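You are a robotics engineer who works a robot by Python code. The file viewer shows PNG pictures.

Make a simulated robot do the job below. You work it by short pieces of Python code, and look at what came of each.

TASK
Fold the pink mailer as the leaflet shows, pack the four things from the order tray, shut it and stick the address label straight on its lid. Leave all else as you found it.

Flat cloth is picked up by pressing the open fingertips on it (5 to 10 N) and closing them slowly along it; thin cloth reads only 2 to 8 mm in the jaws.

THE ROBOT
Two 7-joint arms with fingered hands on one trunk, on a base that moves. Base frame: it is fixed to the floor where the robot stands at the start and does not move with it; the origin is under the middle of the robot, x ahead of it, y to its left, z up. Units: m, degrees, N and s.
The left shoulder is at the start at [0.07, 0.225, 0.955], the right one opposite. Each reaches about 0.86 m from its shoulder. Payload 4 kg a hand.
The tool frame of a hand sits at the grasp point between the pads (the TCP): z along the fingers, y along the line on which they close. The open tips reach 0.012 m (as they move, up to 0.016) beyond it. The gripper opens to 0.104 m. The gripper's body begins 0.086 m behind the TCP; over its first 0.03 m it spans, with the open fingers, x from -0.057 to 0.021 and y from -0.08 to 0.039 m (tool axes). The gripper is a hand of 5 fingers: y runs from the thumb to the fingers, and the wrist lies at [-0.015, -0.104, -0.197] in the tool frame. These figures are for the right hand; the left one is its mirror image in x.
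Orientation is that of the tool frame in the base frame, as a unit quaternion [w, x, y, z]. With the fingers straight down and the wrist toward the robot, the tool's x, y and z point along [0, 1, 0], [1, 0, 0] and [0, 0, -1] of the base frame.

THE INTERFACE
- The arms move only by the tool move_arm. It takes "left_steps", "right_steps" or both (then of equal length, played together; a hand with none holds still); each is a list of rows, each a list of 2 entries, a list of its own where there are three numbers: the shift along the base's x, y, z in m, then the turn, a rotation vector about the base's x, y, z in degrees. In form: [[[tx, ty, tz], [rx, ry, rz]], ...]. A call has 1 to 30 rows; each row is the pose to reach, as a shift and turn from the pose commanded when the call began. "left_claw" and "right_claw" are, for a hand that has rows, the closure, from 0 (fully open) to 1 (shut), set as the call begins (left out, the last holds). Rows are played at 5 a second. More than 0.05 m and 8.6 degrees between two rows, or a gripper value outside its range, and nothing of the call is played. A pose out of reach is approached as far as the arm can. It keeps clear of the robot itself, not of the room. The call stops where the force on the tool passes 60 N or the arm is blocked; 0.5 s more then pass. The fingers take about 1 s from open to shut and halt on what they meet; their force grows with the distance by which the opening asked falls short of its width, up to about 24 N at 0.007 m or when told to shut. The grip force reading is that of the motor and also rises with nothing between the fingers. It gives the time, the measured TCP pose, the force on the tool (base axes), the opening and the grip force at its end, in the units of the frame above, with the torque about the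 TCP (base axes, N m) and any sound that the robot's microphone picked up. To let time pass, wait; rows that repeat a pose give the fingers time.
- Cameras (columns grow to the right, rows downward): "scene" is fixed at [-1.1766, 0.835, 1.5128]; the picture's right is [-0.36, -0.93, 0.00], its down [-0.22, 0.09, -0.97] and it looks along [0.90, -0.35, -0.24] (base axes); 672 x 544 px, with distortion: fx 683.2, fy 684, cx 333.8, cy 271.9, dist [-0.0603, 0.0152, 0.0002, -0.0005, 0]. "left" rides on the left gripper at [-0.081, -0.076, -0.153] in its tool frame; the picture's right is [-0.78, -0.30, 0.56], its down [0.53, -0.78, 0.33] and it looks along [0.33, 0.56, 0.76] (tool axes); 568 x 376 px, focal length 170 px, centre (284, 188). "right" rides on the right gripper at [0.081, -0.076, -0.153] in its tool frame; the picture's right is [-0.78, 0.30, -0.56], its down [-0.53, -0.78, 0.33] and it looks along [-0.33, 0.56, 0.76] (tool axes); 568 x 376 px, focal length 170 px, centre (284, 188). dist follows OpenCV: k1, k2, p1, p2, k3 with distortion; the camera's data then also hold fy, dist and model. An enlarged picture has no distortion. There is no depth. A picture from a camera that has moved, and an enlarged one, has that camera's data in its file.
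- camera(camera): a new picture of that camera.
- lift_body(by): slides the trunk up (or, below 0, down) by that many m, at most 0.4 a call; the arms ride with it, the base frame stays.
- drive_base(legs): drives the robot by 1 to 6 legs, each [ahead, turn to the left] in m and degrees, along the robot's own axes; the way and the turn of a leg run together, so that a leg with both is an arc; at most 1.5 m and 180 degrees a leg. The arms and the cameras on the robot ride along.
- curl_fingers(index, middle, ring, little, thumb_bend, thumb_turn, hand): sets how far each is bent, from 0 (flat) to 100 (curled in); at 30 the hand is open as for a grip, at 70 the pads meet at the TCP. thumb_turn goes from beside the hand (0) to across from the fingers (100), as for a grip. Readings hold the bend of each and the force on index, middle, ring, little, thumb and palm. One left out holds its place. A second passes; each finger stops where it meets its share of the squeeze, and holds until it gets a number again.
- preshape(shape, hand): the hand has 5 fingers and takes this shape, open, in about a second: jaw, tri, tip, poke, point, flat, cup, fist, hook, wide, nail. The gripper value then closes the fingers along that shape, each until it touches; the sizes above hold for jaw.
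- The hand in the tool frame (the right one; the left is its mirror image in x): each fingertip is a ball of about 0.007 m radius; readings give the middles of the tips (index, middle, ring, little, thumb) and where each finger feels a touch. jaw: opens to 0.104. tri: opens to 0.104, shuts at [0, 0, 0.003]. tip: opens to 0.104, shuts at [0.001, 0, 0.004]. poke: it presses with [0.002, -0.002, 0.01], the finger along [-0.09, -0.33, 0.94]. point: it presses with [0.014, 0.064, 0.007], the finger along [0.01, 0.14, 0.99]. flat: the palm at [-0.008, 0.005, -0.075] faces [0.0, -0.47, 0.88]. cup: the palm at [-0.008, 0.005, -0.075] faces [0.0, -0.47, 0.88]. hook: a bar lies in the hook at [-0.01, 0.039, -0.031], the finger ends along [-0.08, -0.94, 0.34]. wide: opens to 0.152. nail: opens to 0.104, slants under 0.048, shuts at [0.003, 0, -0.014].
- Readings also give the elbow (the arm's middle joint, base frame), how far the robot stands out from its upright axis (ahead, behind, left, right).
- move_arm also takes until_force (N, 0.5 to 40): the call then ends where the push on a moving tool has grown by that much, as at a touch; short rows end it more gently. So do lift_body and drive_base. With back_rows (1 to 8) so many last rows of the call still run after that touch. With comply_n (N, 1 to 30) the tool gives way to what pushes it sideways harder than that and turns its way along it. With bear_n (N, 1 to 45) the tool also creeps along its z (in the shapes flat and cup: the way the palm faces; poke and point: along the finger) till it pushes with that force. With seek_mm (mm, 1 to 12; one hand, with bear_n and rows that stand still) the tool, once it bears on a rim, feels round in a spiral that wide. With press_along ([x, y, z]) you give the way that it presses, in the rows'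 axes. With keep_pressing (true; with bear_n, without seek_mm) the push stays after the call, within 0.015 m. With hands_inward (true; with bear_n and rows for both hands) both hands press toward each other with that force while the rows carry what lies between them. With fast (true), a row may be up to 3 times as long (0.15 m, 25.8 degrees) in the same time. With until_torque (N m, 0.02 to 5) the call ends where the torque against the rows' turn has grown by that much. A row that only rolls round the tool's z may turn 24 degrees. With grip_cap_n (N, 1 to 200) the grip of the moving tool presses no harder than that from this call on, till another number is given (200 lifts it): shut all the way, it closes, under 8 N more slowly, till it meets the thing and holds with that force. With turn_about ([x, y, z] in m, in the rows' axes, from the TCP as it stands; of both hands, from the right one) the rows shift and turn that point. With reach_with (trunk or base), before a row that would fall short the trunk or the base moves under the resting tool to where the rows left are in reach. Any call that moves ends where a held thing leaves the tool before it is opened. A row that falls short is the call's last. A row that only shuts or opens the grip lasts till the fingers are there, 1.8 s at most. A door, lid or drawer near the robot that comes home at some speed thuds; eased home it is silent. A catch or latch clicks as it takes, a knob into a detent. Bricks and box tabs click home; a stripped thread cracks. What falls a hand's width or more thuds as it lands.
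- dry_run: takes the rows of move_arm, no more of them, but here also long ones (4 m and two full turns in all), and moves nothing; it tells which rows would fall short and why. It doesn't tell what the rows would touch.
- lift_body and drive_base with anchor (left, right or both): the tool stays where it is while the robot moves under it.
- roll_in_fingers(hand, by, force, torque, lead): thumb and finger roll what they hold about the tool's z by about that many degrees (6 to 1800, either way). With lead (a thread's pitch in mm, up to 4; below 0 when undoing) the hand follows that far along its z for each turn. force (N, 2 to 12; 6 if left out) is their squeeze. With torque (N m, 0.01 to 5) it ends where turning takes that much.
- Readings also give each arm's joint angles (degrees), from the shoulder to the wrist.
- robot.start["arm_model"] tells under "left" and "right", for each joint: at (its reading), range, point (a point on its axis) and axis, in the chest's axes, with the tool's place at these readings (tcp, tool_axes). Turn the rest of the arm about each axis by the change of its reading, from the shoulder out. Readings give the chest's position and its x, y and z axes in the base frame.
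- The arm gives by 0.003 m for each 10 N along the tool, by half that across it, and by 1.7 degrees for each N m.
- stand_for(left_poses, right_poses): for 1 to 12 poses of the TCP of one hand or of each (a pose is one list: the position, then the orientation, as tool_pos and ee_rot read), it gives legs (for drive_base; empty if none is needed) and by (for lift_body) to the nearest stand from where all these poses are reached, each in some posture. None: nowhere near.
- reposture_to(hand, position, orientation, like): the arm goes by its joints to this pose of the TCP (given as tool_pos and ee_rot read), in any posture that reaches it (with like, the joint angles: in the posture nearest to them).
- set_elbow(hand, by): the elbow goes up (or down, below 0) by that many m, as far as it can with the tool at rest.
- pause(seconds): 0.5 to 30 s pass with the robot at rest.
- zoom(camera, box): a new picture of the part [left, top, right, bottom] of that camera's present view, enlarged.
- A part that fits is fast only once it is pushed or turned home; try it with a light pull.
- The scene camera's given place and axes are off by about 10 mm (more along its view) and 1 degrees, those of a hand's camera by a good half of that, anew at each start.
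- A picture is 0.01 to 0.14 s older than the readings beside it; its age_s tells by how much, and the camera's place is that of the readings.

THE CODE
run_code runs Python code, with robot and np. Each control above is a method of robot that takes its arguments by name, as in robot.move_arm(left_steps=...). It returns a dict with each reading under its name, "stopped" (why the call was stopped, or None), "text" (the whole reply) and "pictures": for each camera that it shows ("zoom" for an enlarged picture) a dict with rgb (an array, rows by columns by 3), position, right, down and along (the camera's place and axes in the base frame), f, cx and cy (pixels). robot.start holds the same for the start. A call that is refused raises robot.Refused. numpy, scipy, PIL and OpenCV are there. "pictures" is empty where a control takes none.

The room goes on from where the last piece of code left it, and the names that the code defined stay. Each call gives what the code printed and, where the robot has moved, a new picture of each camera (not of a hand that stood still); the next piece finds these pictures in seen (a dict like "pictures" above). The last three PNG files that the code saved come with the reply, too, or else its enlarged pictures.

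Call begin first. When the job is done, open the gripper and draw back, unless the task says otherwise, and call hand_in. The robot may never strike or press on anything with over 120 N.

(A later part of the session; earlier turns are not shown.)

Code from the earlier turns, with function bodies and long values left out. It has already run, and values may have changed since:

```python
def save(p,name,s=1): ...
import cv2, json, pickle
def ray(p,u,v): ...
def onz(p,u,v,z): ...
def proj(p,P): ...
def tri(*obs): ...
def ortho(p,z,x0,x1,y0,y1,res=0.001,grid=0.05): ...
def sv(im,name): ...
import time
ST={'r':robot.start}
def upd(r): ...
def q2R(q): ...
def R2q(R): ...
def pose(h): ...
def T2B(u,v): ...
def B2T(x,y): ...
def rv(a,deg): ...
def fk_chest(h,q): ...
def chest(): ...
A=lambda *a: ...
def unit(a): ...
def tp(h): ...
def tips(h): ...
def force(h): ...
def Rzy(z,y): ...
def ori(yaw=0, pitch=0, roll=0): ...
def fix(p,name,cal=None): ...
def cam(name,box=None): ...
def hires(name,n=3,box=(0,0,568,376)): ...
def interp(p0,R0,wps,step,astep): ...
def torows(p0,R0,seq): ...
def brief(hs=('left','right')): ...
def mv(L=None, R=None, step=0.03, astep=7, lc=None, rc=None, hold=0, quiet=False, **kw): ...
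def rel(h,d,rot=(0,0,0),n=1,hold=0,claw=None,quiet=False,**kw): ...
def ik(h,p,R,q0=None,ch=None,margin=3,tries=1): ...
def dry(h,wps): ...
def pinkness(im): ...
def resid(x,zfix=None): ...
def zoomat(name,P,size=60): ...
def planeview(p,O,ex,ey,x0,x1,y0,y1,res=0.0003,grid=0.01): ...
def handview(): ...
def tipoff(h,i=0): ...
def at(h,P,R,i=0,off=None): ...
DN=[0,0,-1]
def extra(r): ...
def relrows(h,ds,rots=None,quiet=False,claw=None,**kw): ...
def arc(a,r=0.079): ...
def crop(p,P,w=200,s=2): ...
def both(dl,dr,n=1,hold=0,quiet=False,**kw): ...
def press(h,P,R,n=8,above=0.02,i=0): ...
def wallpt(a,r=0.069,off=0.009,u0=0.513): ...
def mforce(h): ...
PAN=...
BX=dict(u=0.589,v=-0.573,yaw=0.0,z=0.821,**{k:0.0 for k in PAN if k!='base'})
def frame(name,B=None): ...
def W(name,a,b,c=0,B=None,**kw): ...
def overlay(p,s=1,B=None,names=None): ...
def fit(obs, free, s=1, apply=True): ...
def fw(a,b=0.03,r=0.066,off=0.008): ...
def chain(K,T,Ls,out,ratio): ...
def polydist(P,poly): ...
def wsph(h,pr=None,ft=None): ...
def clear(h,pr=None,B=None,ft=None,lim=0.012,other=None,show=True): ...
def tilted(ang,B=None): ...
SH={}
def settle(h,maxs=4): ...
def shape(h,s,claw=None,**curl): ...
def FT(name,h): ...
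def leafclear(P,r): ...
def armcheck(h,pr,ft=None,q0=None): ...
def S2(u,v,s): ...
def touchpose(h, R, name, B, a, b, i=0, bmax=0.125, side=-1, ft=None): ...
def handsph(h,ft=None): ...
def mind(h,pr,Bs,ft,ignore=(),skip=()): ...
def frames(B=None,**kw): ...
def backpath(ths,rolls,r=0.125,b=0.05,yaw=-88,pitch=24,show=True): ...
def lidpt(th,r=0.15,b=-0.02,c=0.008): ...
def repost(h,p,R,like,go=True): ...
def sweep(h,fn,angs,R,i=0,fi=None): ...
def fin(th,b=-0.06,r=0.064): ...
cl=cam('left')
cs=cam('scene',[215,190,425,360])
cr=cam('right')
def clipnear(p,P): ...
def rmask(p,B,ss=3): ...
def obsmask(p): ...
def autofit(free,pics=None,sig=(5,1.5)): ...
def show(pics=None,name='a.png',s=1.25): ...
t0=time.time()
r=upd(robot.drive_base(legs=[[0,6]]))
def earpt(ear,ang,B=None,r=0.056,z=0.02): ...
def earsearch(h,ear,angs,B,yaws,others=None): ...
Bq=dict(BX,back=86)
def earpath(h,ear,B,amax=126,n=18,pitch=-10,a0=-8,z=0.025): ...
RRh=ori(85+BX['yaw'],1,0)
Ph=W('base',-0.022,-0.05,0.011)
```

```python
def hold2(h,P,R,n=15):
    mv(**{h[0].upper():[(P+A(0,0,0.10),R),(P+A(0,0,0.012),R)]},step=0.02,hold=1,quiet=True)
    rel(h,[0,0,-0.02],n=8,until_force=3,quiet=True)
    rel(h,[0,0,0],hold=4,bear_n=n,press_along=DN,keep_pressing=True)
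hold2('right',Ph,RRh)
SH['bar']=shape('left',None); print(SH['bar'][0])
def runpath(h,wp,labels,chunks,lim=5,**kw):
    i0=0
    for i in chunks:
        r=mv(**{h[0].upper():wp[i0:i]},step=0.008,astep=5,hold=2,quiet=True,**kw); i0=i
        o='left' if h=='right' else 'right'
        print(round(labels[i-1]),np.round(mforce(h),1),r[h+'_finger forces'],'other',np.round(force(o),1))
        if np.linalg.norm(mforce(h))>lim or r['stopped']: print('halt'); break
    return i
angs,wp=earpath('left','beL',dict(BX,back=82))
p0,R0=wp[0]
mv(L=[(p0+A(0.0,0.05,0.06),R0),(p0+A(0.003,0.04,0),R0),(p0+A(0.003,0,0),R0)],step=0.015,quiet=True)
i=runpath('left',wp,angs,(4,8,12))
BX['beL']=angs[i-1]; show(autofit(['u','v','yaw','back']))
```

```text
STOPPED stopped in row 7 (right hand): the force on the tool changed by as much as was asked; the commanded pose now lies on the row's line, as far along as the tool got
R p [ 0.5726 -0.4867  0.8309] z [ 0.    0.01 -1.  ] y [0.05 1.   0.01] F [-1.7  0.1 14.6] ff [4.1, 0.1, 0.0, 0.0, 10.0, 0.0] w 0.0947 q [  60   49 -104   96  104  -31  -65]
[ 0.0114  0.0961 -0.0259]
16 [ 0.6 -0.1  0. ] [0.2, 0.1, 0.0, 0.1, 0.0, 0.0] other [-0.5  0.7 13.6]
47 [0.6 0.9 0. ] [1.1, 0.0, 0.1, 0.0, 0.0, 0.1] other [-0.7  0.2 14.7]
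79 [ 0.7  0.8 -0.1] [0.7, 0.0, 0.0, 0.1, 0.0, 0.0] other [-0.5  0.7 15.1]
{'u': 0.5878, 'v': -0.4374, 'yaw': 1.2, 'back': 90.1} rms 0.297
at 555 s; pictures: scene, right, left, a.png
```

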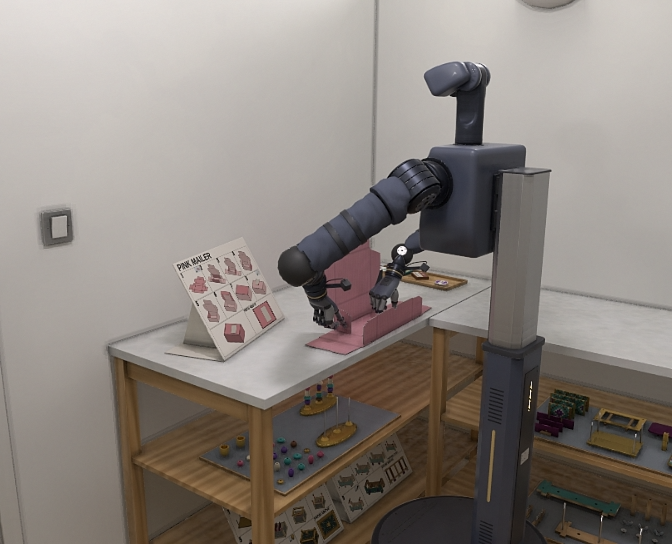

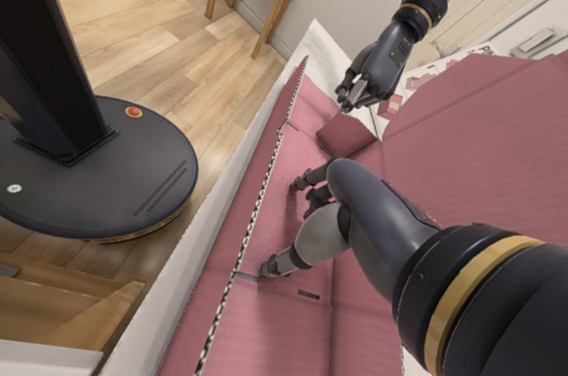

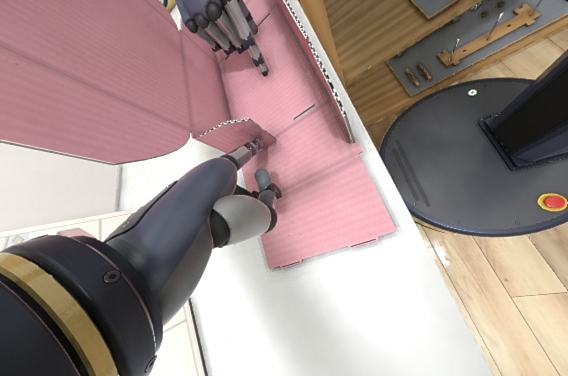

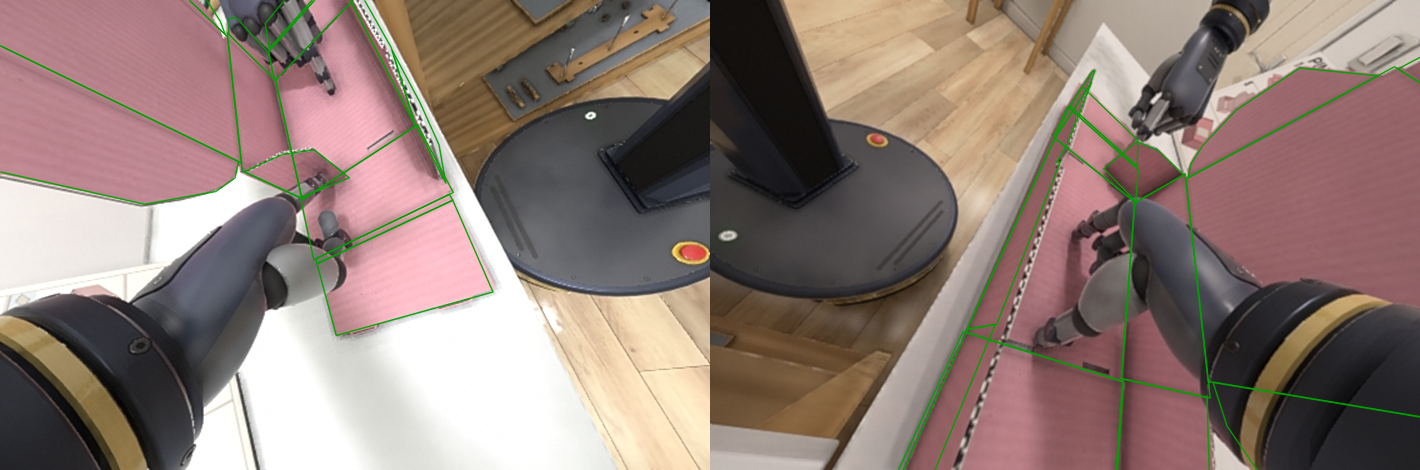

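```python
angs,wp=earpath('left','beL',dict(BX,back=90),a0=79,n=8,amax=128)
i=runpath('left',wp,angs,(4,6,8))
mv(L=[wp[5],wp[3],wp[0]],step=0.01,quiet=True)
p,R=tp('left'); mv(L=[(p+A(0,0.03,0.0),R),(p+A(-0.03,0.06,0.05),ori(-70,-5,0))],step=0.015,quiet=True)
BX['beL']=93
pics=autofit(['u','v','yaw','back'])
c=zoomat('left',W('base',0.0,0.11,0.03),220); sv(overlay(c,2),'a.png')
```

```text
100 [-0.3  0.9 -0.1] [0.6, 0.0, 0.1, 0.0, 0.0, 0.0] other [-0.1 -2.7 17.2]
114 [-0.5  0.5 -0.6] [0.9, 0.0, 0.0, 0.0, 0.1, 0.0] other [ 0.8  0.5 14.9]
128 [-0.3  0.9  0. ] [0.7, 0.0, 0.1, 0.1, 0.0, 0.0] other [-0.9 -0.8 15.7]
{'u': 0.5883, 'v': -0.4384, 'yaw': 1.7, 'back': 84.8} rms 0.207
at 565 s; pictures: scene, right, left, a.png
```

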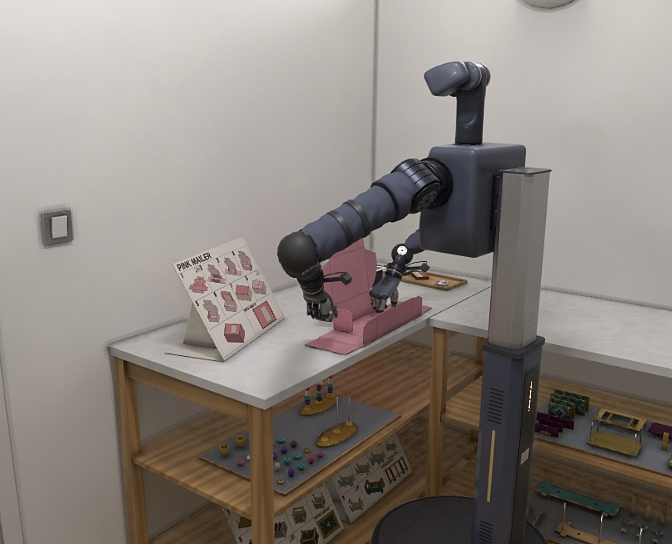

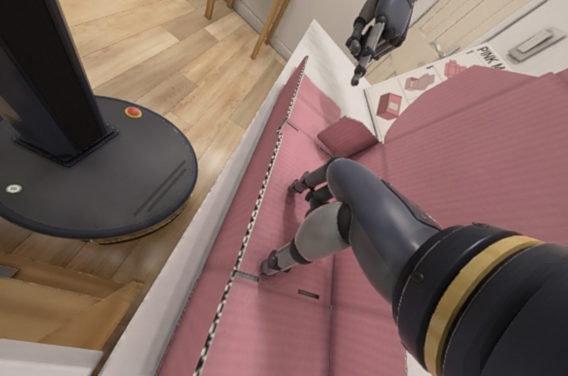

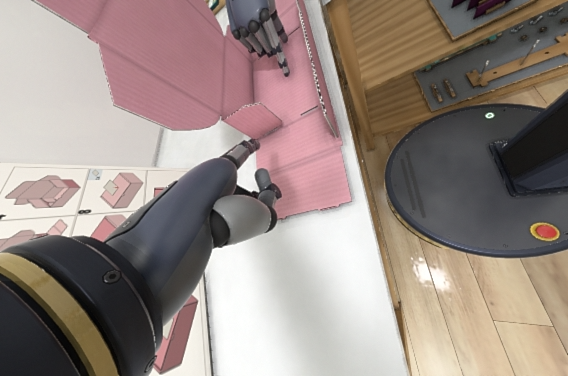

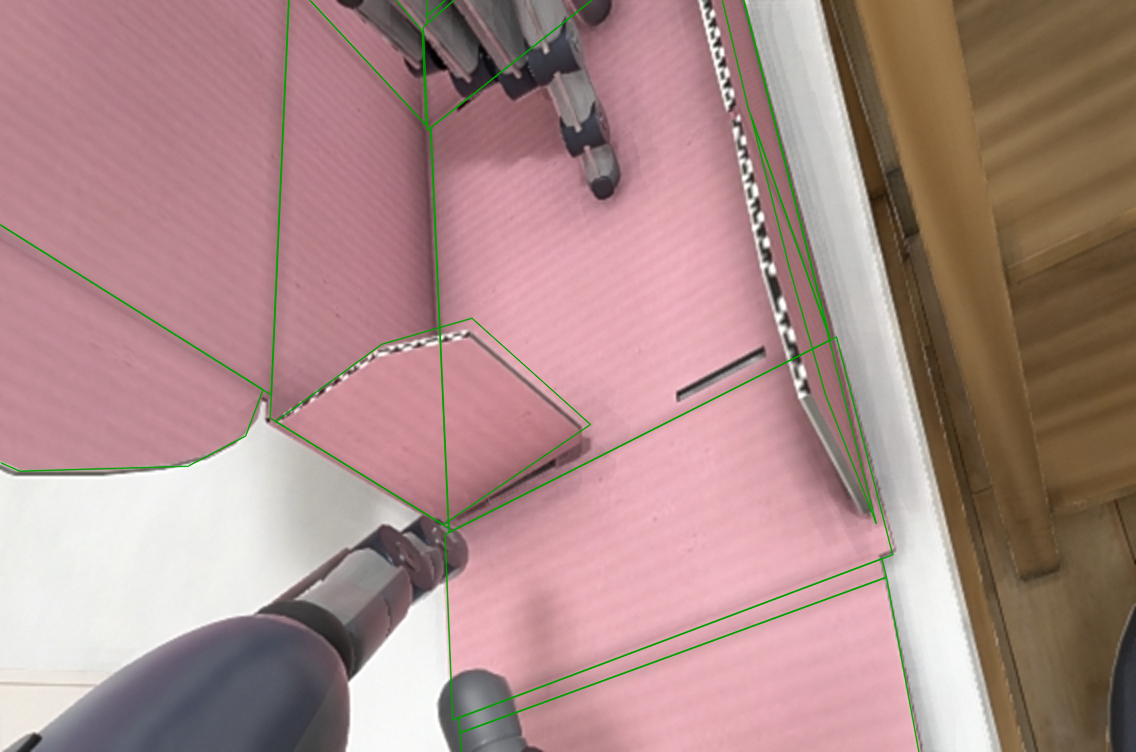

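```python
BX.update(beL=91,front=90)
angs,wp=earpath('left','feL',BX,amax=130,a0=-10)
p0,R0=wp[0]
w=[(p0+A(0.0,0.06,0.09),R0),(p0+A(-0.005,0.02,0.05),R0),(p0+A(-0.004,0,0),R0)]
for x in w: clear('left',x)
mv(L=w,step=0.015,quiet=True)
i=runpath('left',wp,angs,(4,8,12,15,18))
mv(L=[wp[15],wp[13],wp[11]],step=0.01,quiet=True)
p,R=tp('left'); mv(L=[(p+A(0,0.03,0.0),R),(p+A(0.0,0.06,0.05),ori(-70,-5,0))],step=0.015,quiet=True)
BX['feL']=92
pics=autofit(['u','v','yaw','back'])
c=zoomat('left',W('base',0.0,0.11,0.03),220); sv(overlay(c,2),'a.png')
```

```text
l 
l 
l 
  >> left hand out of reach, approached as far as the arm can: row 9 (row 9: joint 4 at its end (1 is at the shoulder); short by 0.004 m and 1.0 degrees)
15 [-0.9 -0.  -0.3] [1.0, 0.2, 0.0, 0.0, 0.1, 0.0] other [-0.5 -0.3 16.3]
48 [-0.8  0.8 -0.1] [0.9, 0.0, 0.0, 0.0, 0.0, 0.0] other [ 1.5 -1.2 15.7]
81 [0.1 0.9 0.1] [0.9, 0.0, 0.0, 0.0, 0.0, 0.1] other [ 0.2 -0.6 16.4]
105 [ 0.2  0.5 -0.3] [0.8, 0.0, 0.1, 0.0, 0.0, 0.0] other [ 0.2 -1.3 15.9]
130 [0.5 1.  0.1] [0.8, 0.0, 0.1, 0.1, 0.1, 0.1] other [-0.7 -1.1 15.7]
{'u': 0.5904, 'v': -0.4376, 'yaw': 2.4, 'back': 84.2} rms 0.213
at 585 s; pictures: scene, left, a.png
```

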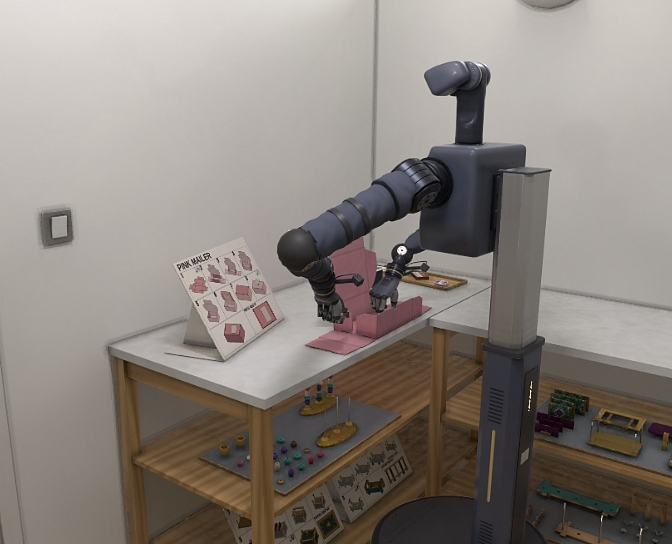

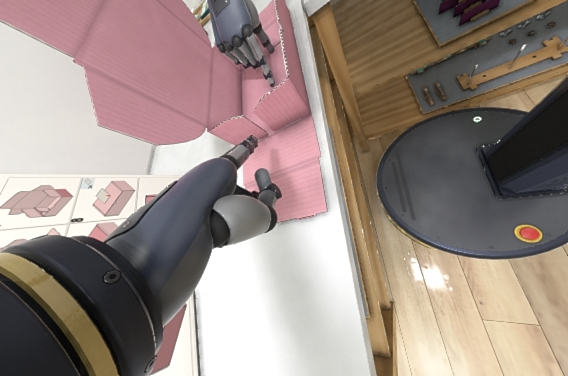

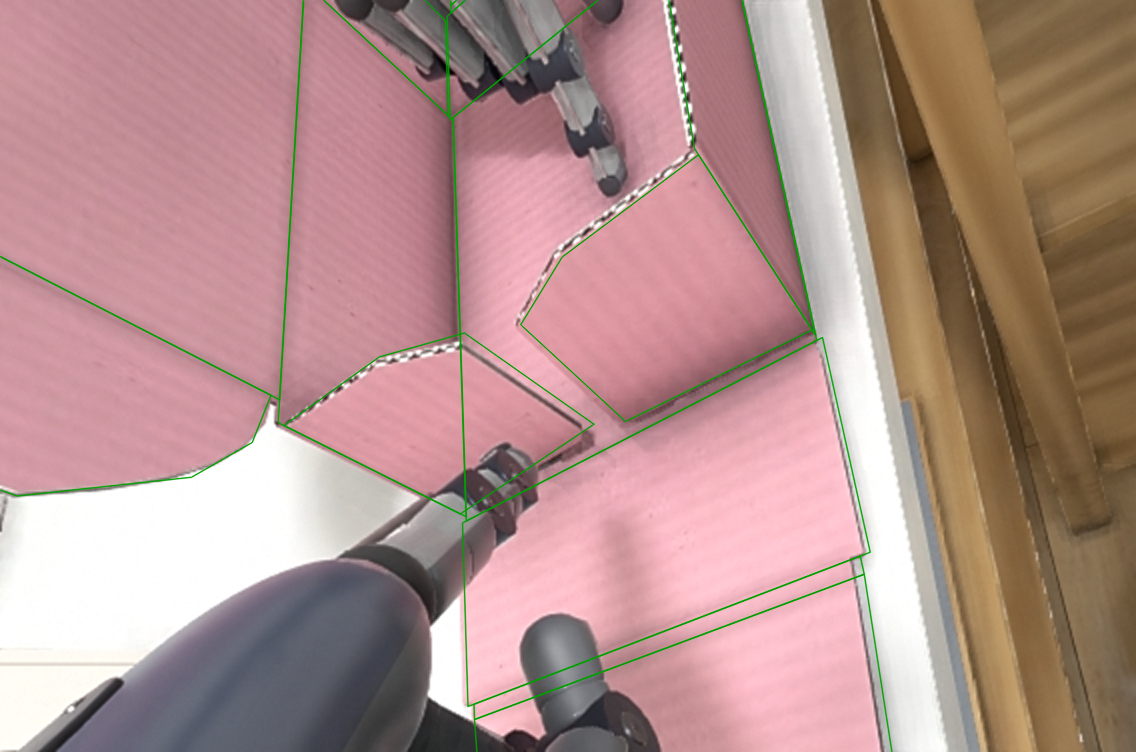

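```python
BX.update(back=85,feL=93)
rel('right',[0,0,0.02],n=2,quiet=True)
p,R=tp('right'); mv(R=[(p+A(0,0,0.10),R),(A(0.55,-0.70,1.0),ori(70,0,0))],step=0.02,quiet=True)
mv(L=(A(0.56,-0.26,0.99),ori(-80,0,0)),quiet=True)
shape('left','tip',claw=0.15); shape('right','point',index=0,thumb_bend=100,thumb_turn=100); SH['bar']=shape('right',None); print(SH['bar'][0],ST['r']['left_fingertips'])
RLh=ori(-85+BX['yaw'],0,0); Ph=W('base',-0.018,0.025,0.011)
for dz in (0,0.05,0.1): clear('left',(Ph+A(0,0,dz),RLh),dict(BX,back=92),lim=0.02)
armcheck('left',(Ph,RLh))
for ear,B in (('beR',dict(BX,back=87)),('feR',dict(BX,beR=92))):
    angs,wp=earpath('right',ear,B); q0=None
    for i in (0,8,17):
        print(ear,round(angs[i]),end=' '); clear('right',wp[i],dict(B,**{ear:max(angs[i],0)}),other=wsph('left',(Ph,RLh)),lim=0.008); q0=armcheck('right',wp[i],q0=q0)
```

```text
STOPPED stopped in row 2 (right hand): the held thing left the tool; the commanded pose is now the measured one
[ 0.0114  0.0991 -0.0275] [[0.0005, 0.051, 0.0038], [0.0091, -0.004, -0.047], [0.0249, -0.0073, -0.0563], [0.0361, -0.0084, -0.0615], [0.0001, -0.0522, 0.0029]]
l base/index_tip:-1 base/thumb_tip:0 table/index_tip:1 table/thumb_tip:2 base/index:17
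l 
l 
l ik 0.0000 [ 43  19 -84  91  50 -44  -8] elbow [ 0.49 -0.02  1.09] wrist [ 0.57 -0.31  1.03] leaf 0.271 0.287 forearm z 0.159
beR -8 r beR/index_tip:8 other/index_tip/index:163
r ik 0.0001 [  63   30  -93   26  120  -75 -122] elbow [ 0.49 -0.7   1.19] wrist [ 0.76 -0.76  1.05] leaf 0.325 0.443 forearm z 0.178
beR 55 r beR/index_tip:0 beR/index:5 other/index_tip/index:121
r ik 0.0000 [ 62  52 -96  66 117 -57 -99] elbow [ 0.41 -0.8   1.22] wrist [ 0.67 -0.76  1.05] leaf 0.349 0.473 forearm z 0.181
beR 126 r beR/index_tip:0 beR/index:7 other/index_tip/index:60
r ik 0.0001 [  65   62 -109   97   91  -28  -39] elbow [ 0.37 -0.83  1.25] wrist [ 0.57 -0.69  1.05] leaf 0.312 0.471 forearm z 0.181
feR -8 r feR/index_tip:8 other/index_tip/index:147
r ik 0.0001 [  45   86 -105  116   33  -15   23] elbow [ 0.24 -0.87  1.29] wrist [ 0.39 -0.74  1.05] leaf 0.455 0.618 forearm z 0.178
feR 55 r feR/index_tip:0 feR/index:6 other/index_tip/index:113
r ik 0.0000 [  64   73 -112   98  106  -27  -63] elbow [ 0.32 -0.85  1.27] wrist [ 0.51 -0.76  1.05] leaf 0.400 0.551 forearm z 0.178
feR 126 r feR/index_tip:0 feR/index:5 other/index_tip/index:48
r ik 0.0000 [  66   60 -109   92  108  -39  -76] elbow [ 0.38 -0.82  1.25] wrist [ 0.59 -0.7   1.05] leaf 0.355 0.465 forearm z 0.178
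at 604 s; pictures: scene, right, left
```

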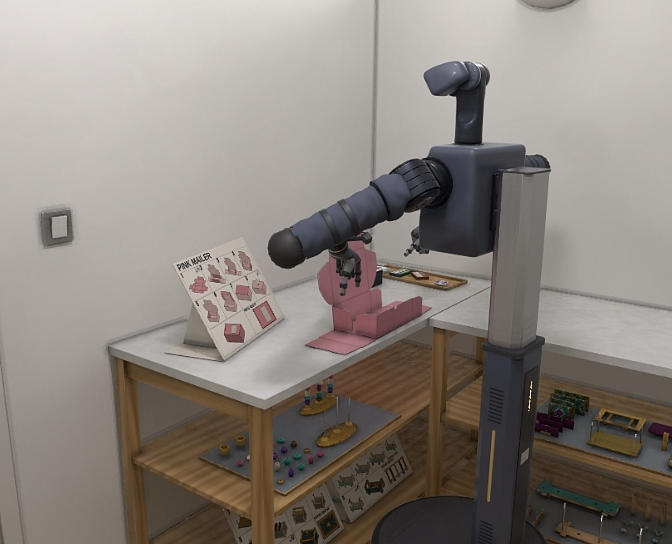

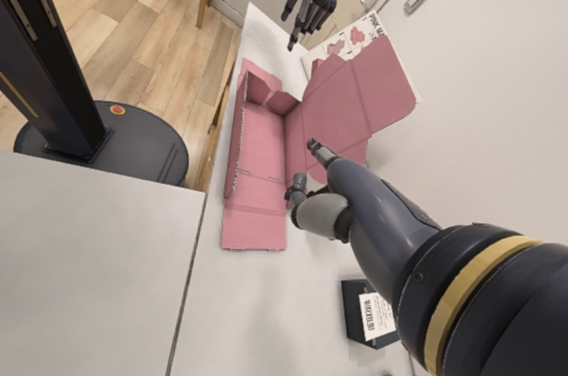

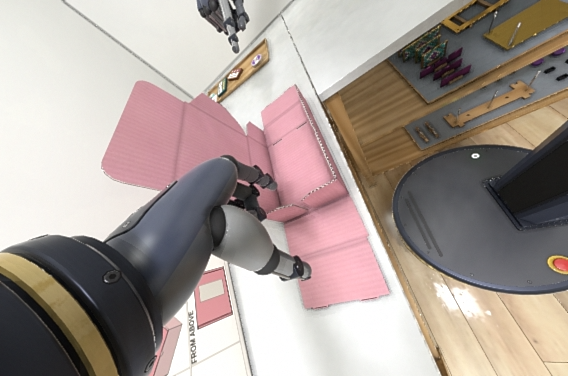

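```python
print(BX); print(PAN)
brief()
p=cam('scene',[215,190,425,360]); save(p,'s0.png',1)
```

```text
{'u': 0.5903559052050482, 'v': -0.4375991695005002, 'yaw': 2.42583162972756, 'z': 0.821, 'front': 90, 'back': 85, 'lid': -0.7541853977921603, 'tuck': 0.0, 'feL': 93, 'beL': 91, 'duL': 0, 'soL': 0.11802337547206589, 'spL': 0.0, 'siL': 0.0, 'feR': 0.0, 'beR': 0.0, 'duR': 0.0, 'soR': 0.0, 'spR': 0.0, 'siR': 0.0, 'pit': 0, 'rol': 0}
{'base': (None, None, None, [(-0.076, -0.1175), (0.076, -0.1175), (0.076, 0.1175), (-0.076, 0.1175)]), 'front': ('base', (-0.076, 0), (-1, 0), [(-0.076, -0.1155), (-0.153, -0.1155), (-0.153, -0.01), (-0.143, 0), (-0.153, 0.01), (-0.153, 0.1155), (-0.076, 0.1155)]), 'back': ('base', (0.076, 0), (1, 0), [(0.076, -0.1155), (0.155, -0.1155), (0.155, 0.1155), (0.076, 0.1155)]), 'lid': ('back', (0.155, 0), (1, 0), [(0.155, -0.106), (0.304, -0.106), (0.304, 0.106), (0.155, 0.106)]), 'tuck': ('lid', (0.304, 0), (1, 0), [(0.304, -0.102), (0.36, -0.102), (0.371, -0.097), (0.376, -0.086), (0.376, 0.086), (0.371, 0.097), (0.36, 0.102), (0.304, 0.102)]), 'feL': ('front', (0, 0.1155), (0, 1), [(-0.079, 0.1155), (-0.079, 0.1875), (-0.135, 0.1875), (-0.147, 0.162), (-0.151, 0.1155)]), 'beL': ('back', (0, 0.1155), (0, 1), [(0.079, 0.1155), (0.079, 0.1875), (0.137, 0.1875), (0.149, 0.162), (0.153, 0.1155)]), 'duL': ('lid', (0, 0.106), (0, 1), [(0.158, 0.106), (0.163, 0.128), (0.18, 0.15), (0.22, 0.176), (0.274, 0.176), (0.297, 0.106)]), 'soL': ('base', (0, 0.1175), (0, 1), [(-0.078, 0.1175), (-0.078, 0.197), (0.078, 0.197), (0.078, 0.1175)]), 'spL': ('soL', (0, 0.197), (0, 1), [(-0.075, 0.197), (-0.075, 0.203), (0.075, 0.203), (0.075, 0.197)]), 'siL': ('spL', (0, 0.203), (0, 1), [(-0.075, 0.203), (-0.071, 0.279), (0.071, 0.279), (0.075, 0.203)]), 'feR': ('front',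 (0, -0.1155), (0, -1), [(-0.079, -0.1155), (-0.079, -0.1875), (-0.135, -0.1875), (-0.147, -0.162), (-0.151, -0.1155)]), 'beR': ('back', (0, -0.1155), (0, -1), [(0.079, -0.1155), (0.079, -0.1875), (0.137, -0.1875), (0.149, -0.162), (0.153, -0.1155)]), 'duR': ('lid', (0, -0.106), (0, -1), [(0.158, -0.106), (0.163, -0.128), (0.18, -0.15), (0.22, -0.176), (0.274, -0.176), (0.297, -0.106)]), 'soR': ('base', (0, -0.1175), (0, -1), [(-0.078, -0.1175), (-0.078, -0.197), (0.078, -0.197), (0.078, -0.1175)]), 'spR': ('soR', (0, -0.197), (0, -1), [(-0.075, -0.197), (-0.075, -0.203), (0.075, -0.203), (0.075, -0.197)]), 'siR': ('spR', (0, -0.203), (0, -1), [(-0.075, -0.203), (-0.071, -0.279), (0.071, -0.279), (0.075, -0.203)])}
L p [ 0.5599 -0.2609  0.9898] z [ 0.  0. -1.] y [ 0.17 -0.98  0.  ] F [ 0.2 -0.2 -0.5] ff [0.0, 0.0, 0.1, 0.1, 0.0, 0.0] w 0.09 q [ 51  50 -74 126  65 -55  -5]
R p [ 0.5492 -0.7003  0.9996] z [ 0.01 -0.   -1.  ] y [ 0.34  0.94 -0.  ] F [-0.  -0.2 -0.5] ff [0.0, 0.0, 0.0, 0.0, 0.0, 0.0] w 0.0496 q [ 69  88 -92 107 120 -51 -73]
at 604 s; pictures: s0.png
```

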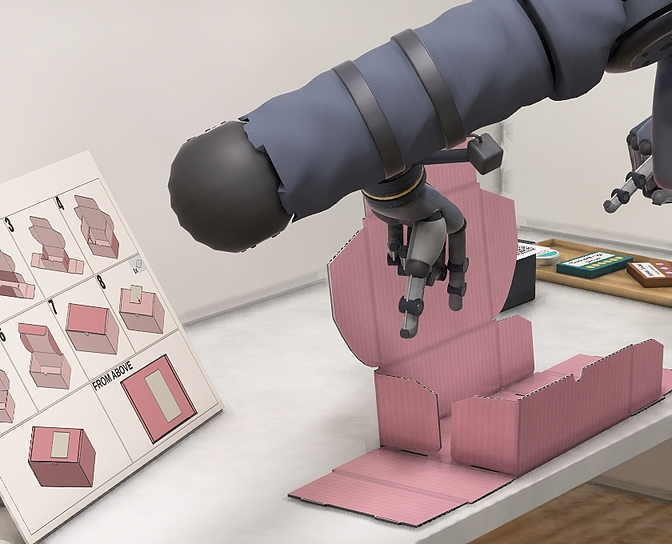

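```python
print(Ph,np.round(RLh,2))
hold2('left',Ph,RLh)
angs,wp=earpath('right','beR',dict(BX,back=87),amax=128)
p0,R0=wp[0]
appr=[(p0+A(0,-0.05,0.06),R0),(p0+A(0.003,-0.04,0),R0),(p0+A(0.003,0,0),R0)]
for pr in appr: clear('right',pr,other=wsph('left')); armcheck('right',pr)
mv(R=appr,step=0.015,hold=1)
i=runpath('right',wp,angs,(4,8,12,15,18))
show()
```

```text
[ 0.5713 -0.4134  0.832 ] [[ 0.99  0.13  0.  ]
 [ 0.13 -0.99  0.  ]
 [ 0.    0.   -1.  ]]
STOPPED stopped in row 7 (left hand): the force on the tool changed by as much as was asked; the commanded pose now lies on the row's line, as far along as the tool got
L p [ 0.5702 -0.4136  0.8323] z [-0. -0. -1.] y [ 0.13 -0.99  0.  ] F [-0.3  1.2 14.7] ff [5.0, 0.0, 0.1, 0.1, 8.9, 0.0] w 0.0863 q [ 42  19 -84  91  50 -44  -8]
r other/index_tip/index:214
r ik 0.0001 [  68   36  -92   28  119  -81 -123] elbow [ 0.48 -0.73  1.22] wrist [ 0.76 -0.81  1.11] leaf 0.380 0.506 forearm z 0.238
r other/index_tip/index:201
r ik 0.0073 [  63   24  -92    7  122  -80 -134] elbow [ 0.5  -0.67  1.18] wrist [ 0.75 -0.8   1.05] leaf 0.361 0.478 forearm z 0.181
r beR/index:10 beR/index_tip:10 other/index_tip/index:169
r ik 0.0000 [  63   27  -93   21  121  -76 -125] elbow [ 0.5  -0.69  1.19] wrist [ 0.76 -0.76  1.05] leaf 0.327 0.442 forearm z 0.178
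  >> right hand out of reach, approached as far as the arm can: row 19 (row 19: the arm is stretched; short by 0.011 m and 0.0 degrees)
R p [ 0.729  -0.7408  0.8589] z [ 0.04 -0.17 -0.98] y [-0.25  0.95 -0.17] F [ 0.9 -0.1 -0.2] ff [0.0, 0.1, 0.1, 0.1, 0.0, 0.0] w 0.0471 q [  64   25  -85    8  114  -84 -133]
16 [ 0.9 -0.   0.1] [1.0, 0.0, 0.0, 0.1, 0.0, 0.0] other [-0.5  0.8 15.8]
48 [ 1.  -0.6 -0.1] [1.3, 0.0, 0.0, 0.0, 0.0, 0.0] other [-0.7  0.1 16.1]
80 [ 0.7 -0.7 -0.2] [0.9, 0.0, 0.0, 0.0, 0.1, 0.0] other [-0.8 -0.3 15.6]
104 [-0.3 -0.7  0.2] [0.6, 0.0, 0.0, 0.1, 0.0, 0.1] other [-0.8 -0.5 15.8]
128 [-1.  -0.7  0. ] [1.0, 0.0, 0.1, 0.1, 0.0, 0.0] other [-0.7 -0.2 16.3]
at 629 s; pictures: scene, right, left, a.png
```

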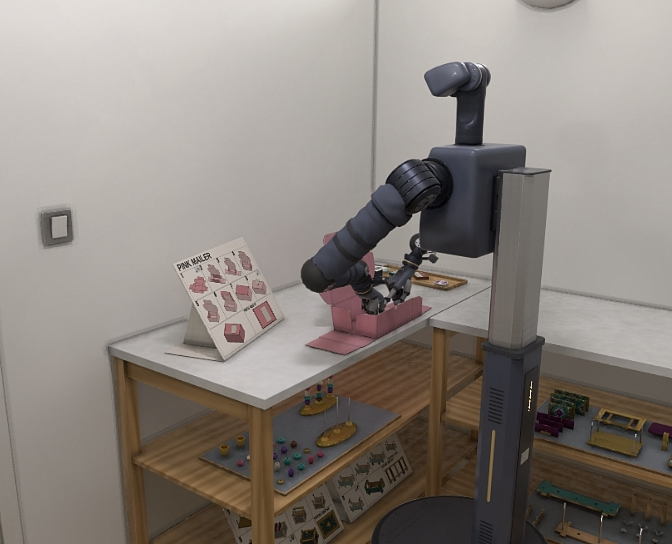

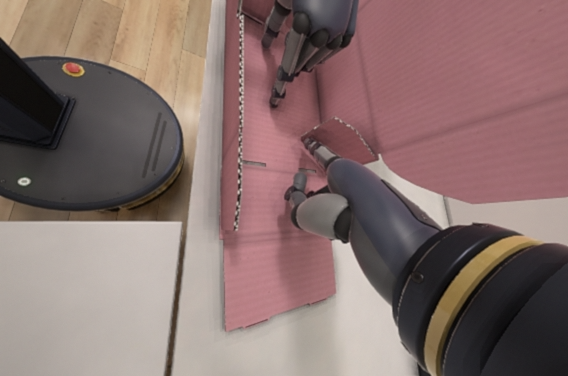

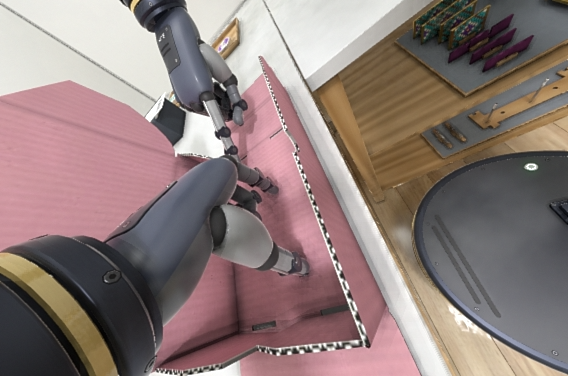

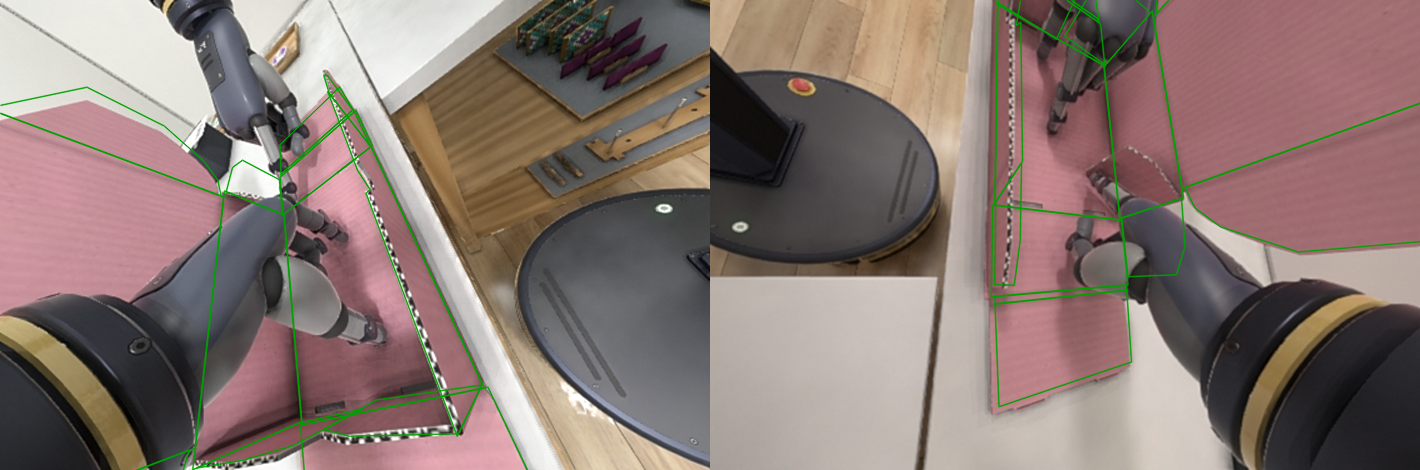

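```python
mv(R=wp[::-1][1:9],step=0.01,quiet=True)
p,R=tp('right')
mv(R=[(p+A(-0.01,-0.03,0.03),R),(p+A(-0.03,-0.05,0.12),R)],step=0.02,hold=1)
BX['beR']=90
pics=autofit(['u','v','yaw','back','front','beR']); show(pics)
```

```text
R p [ 0.6112 -0.7356  0.9585] z [-0.   -0.18 -0.98] y [-0.    0.98 -0.18] F [-0.5  0.1  1.2] ff [0.0, 0.0, 0.1, 0.0, 0.0, 0.0] w 0.0502 q [ 70  70 -90  86 113 -67 -88]
{'u': 0.5896, 'v': -0.4379, 'yaw': 2.3, 'back': 80.5, 'front': 89.1, 'beR': 91.1} rms 0.138
at 634 s; pictures: scene, right, a.png
```

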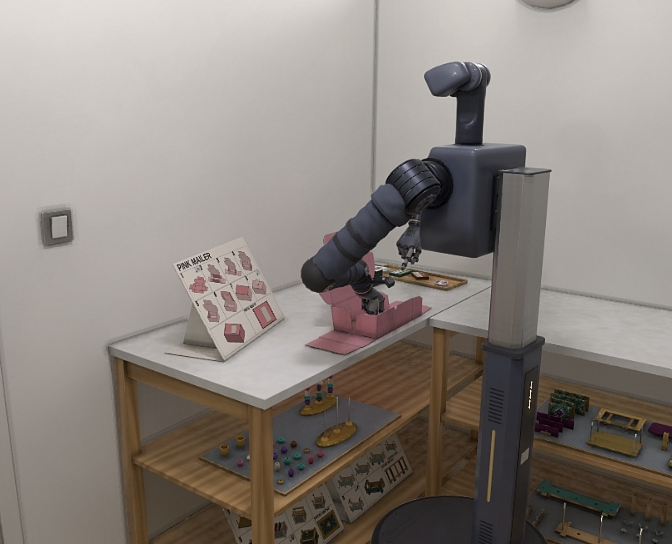

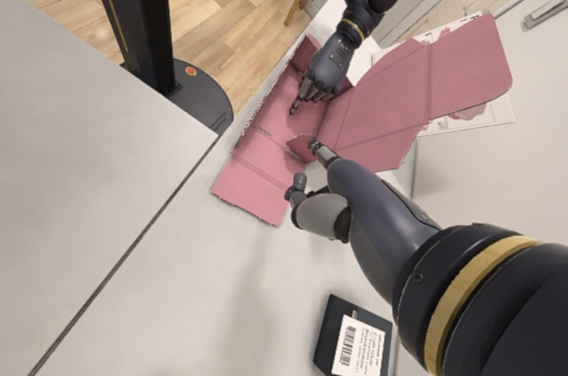

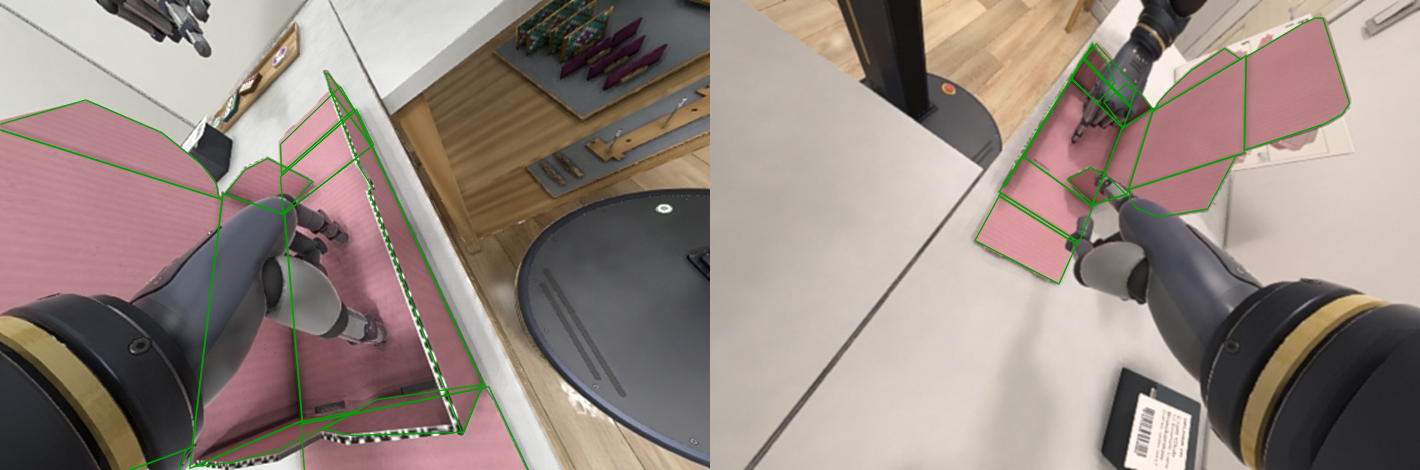

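```python
angs,wp=earpath('right','feR',BX,amax=130,a0=-10)
p0,R0=wp[0]
appr=[(p0+A(-0.01,-0.03,0.10),R0),(p0+A(-0.01,-0.01,0.04),R0),(p0,R0)]
ok=True
for pr in appr: o=clear('right',pr,other=wsph('left')); armcheck('right',pr)
for a_,pr in list(zip(angs,wp))[::4]+[(angs[-1],wp[-1])]: clear('right',pr,dict(BX,feR=a_),other=wsph('left'))
mv(R=appr,step=0.015,hold=1)
i=runpath('right',wp,angs,(4,8,12,15,18))
show()
```

```text
r other/index_tip/index:191
r ik 0.0000 [  55  104 -102  128   76  -23  -19] elbow [ 0.16 -0.86  1.36] wrist [ 0.37 -0.77  1.15] leaf 0.499 0.684 forearm z 0.278
r other/index_tip/index:161
r ik 0.0001 [  53   94 -109  123   48  -17    7] elbow [ 0.21 -0.87  1.32] wrist [ 0.37 -0.75  1.09] leaf 0.474 0.648 forearm z 0.218
r feR/index_tip:10 other/index_tip/index:147
r ik 0.0001 [  43   86 -103  117   32  -15   24] elbow [ 0.24 -0.87  1.29] wrist [ 0.38 -0.74  1.05] leaf 0.456 0.620 forearm z 0.178
r feR/index_tip:1 feR/index:4 other/index_tip/index:147
r feR/index_tip:0 feR/index:5 other/index_tip/index:135
r feR/index_tip:-1 feR/index:5 other/index_tip/index:112
r feR/index_tip:-1 feR/index:5 other/index_tip/index:82
r feR/index_tip:-2 feR/index:4 other/index_tip/index:52
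r feR/index_tip:-2 feR/index:3 other/index_tip/index:45
R p [ 0.4285 -0.6818  0.8367] z [-0.13 -0.1  -0.99] y [ 0.78  0.6  -0.17] F [-0.6  0.2  0.5] ff [0.1, 0.0, 0.0, 0.0, 0.1, 0.0] w 0.0501 q [  55   86 -116  117   28  -14   29]
15 [-0.8 -0.7 -0.2] [1.0, 0.0, 0.0, 0.1, 0.1, 0.1] other [-1.1  1.1 14.8]
48 [-0.8 -0.8  0. ] [0.8, 0.0, 0.0, 0.0, 0.1, 0.0] other [-0.6  2.2 14.4]
81 [-0.1 -0.9  0. ] [0.7, 0.0, 0.0, 0.1, 0.0, 0.1] other [-0.2  1.3 14.9]
105 [ 0.4 -0.9  0.1] [0.9, 0.1, 0.0, 0.0, 0.0, 0.0] other [-1.5  0.4 15.9]
130 [ 0.8 -0.8  0.2] [0.9, 0.0, 0.0, 0.0, 0.1, 0.0] other [ 0.4  1.2 14.5]
at 651 s; pictures: scene, right, a.png
```

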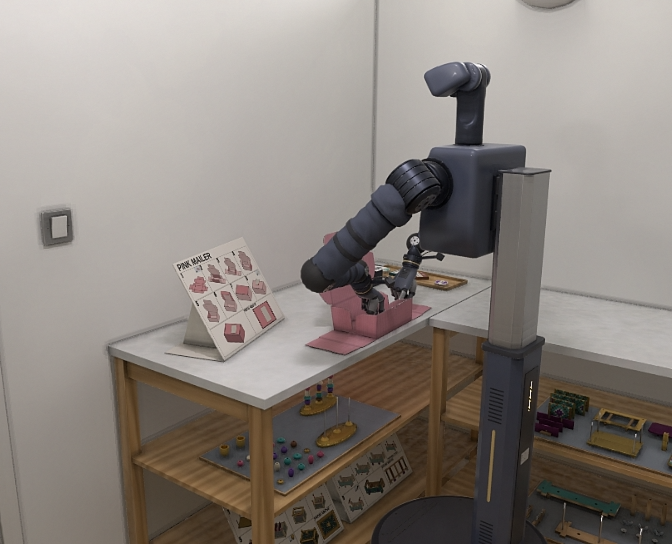

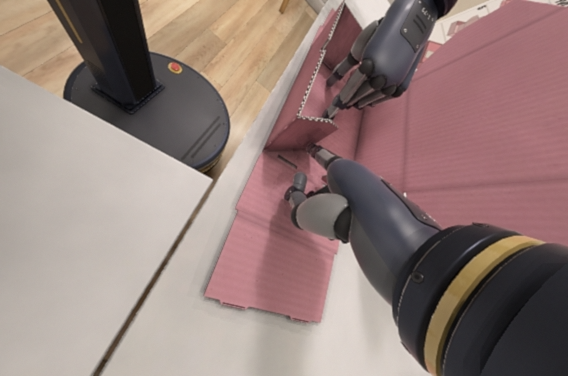

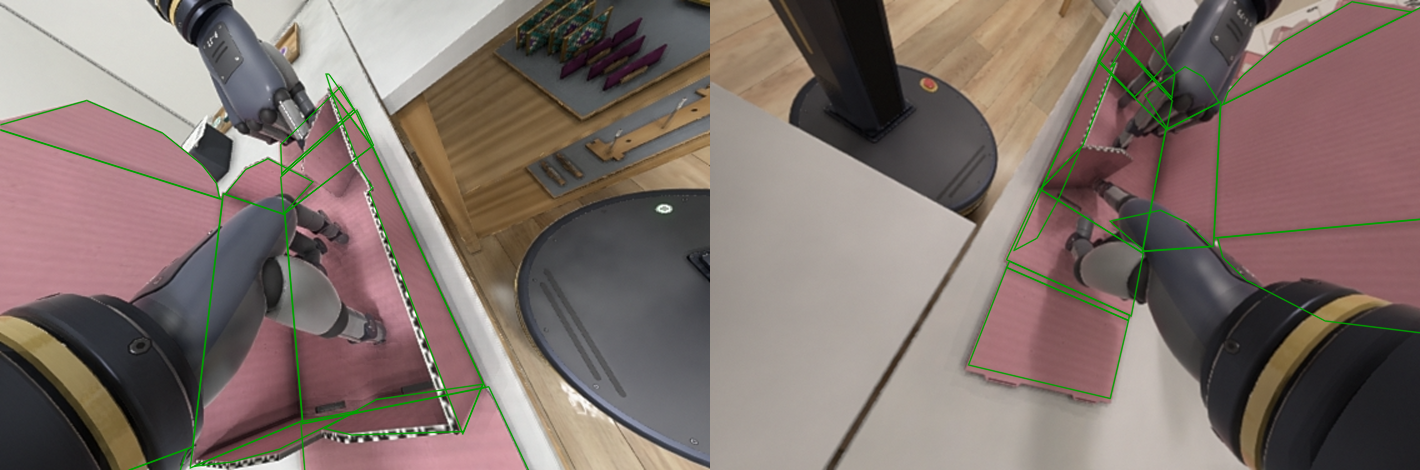

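```python
mv(R=wp[::-1][1:9],step=0.01,quiet=True)
p,R=tp('right')
mv(R=[(p+A(0,-0.02,0.03),R),(p+A(0.0,-0.05,0.12),R)],step=0.02,hold=1)
BX['feR']=92
pics=autofit(['u','v','yaw','back','front','beR','feR']); show(pics)
pr_=hires('right',2); sv(overlay(pr_,1),'b.png')
```

```text
R p [ 0.5383 -0.7328  0.9576] z [-0.06 -0.16 -0.99] y [ 0.35  0.92 -0.17] F [ 0.6  0.3 -0.1] ff [0.0, 0.0, 0.1, 0.0, 0.1, 0.0] w 0.0474 q [  79   85 -107  104  110  -50  -68]
{'u': 0.5892, 'v': -0.4376, 'yaw': 2.2, 'back': 80.3, 'front': 90.1, 'beR': 91.2, 'feR': 77.5} rms 0.152
at 655 s; pictures: scene, right, a.png, b.png
```

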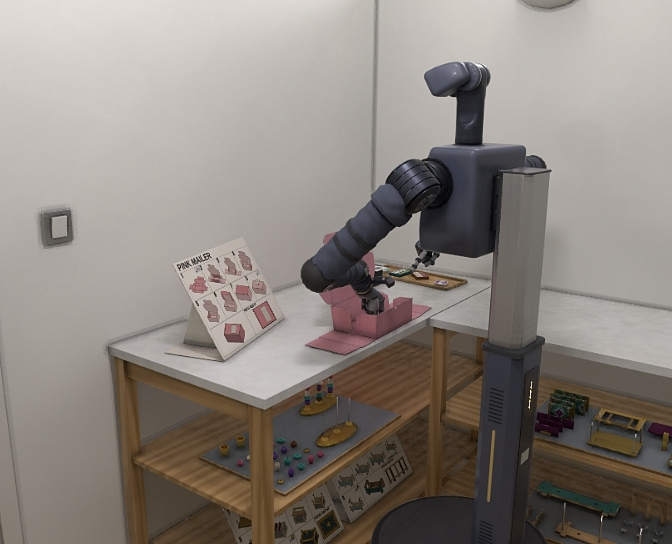

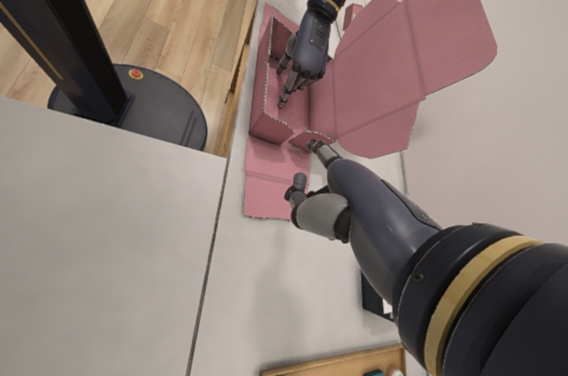

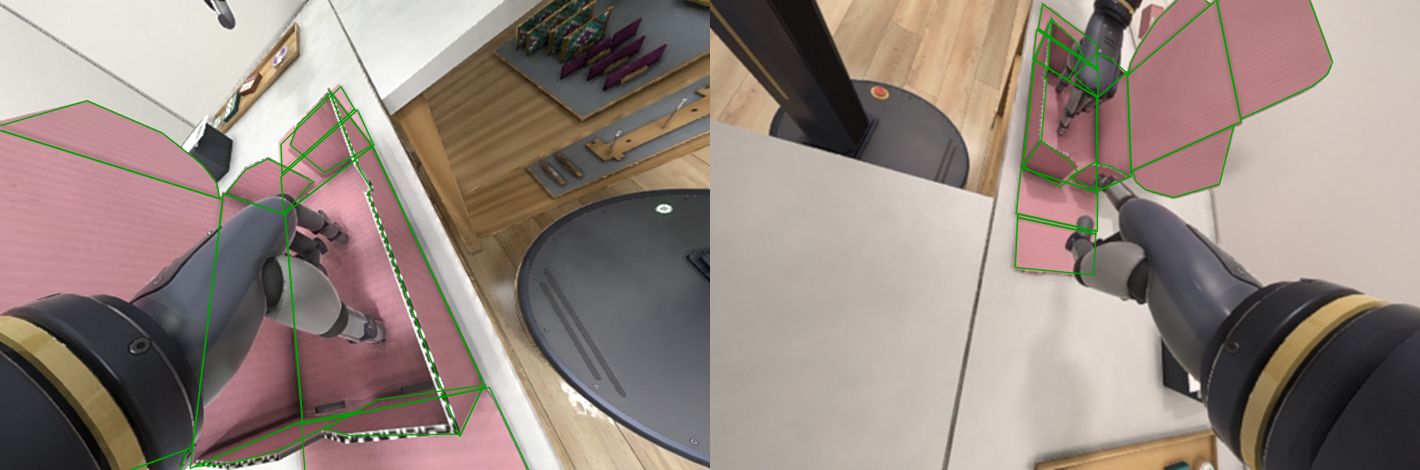

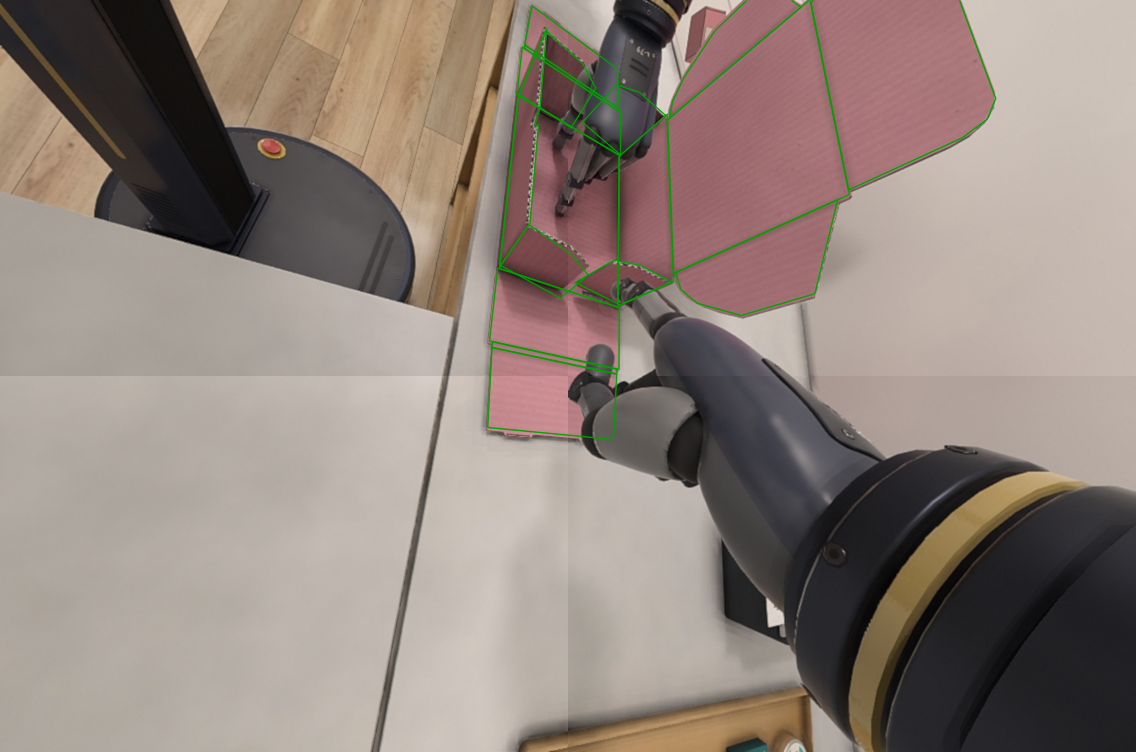

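```python
z=zoomat('right',W('base',0,-0.115,0.04),130)
sv(np.hstack([cv2.resize(z['rgb'].astype(np.uint8),None,fx=1.5,fy=1.5,interpolation=cv2.INTER_CUBIC),overlay(z,1.5,dict(BX,feR=90),['feR','beR','base','front'])]),'a.png')
z2=zoomat('left',W('base',0,-0.115,0.04),130)
sv(np.hstack([cv2.resize(z2['rgb'].astype(np.uint8),None,fx=1.5,fy=1.5,interpolation=cv2.INTER_CUBIC),overlay(z2,1.5,dict(BX,feR=90),['feR','beR','base','front'])]),'b.png')
```

```text
at 655 s; pictures: a.png, b.png
```

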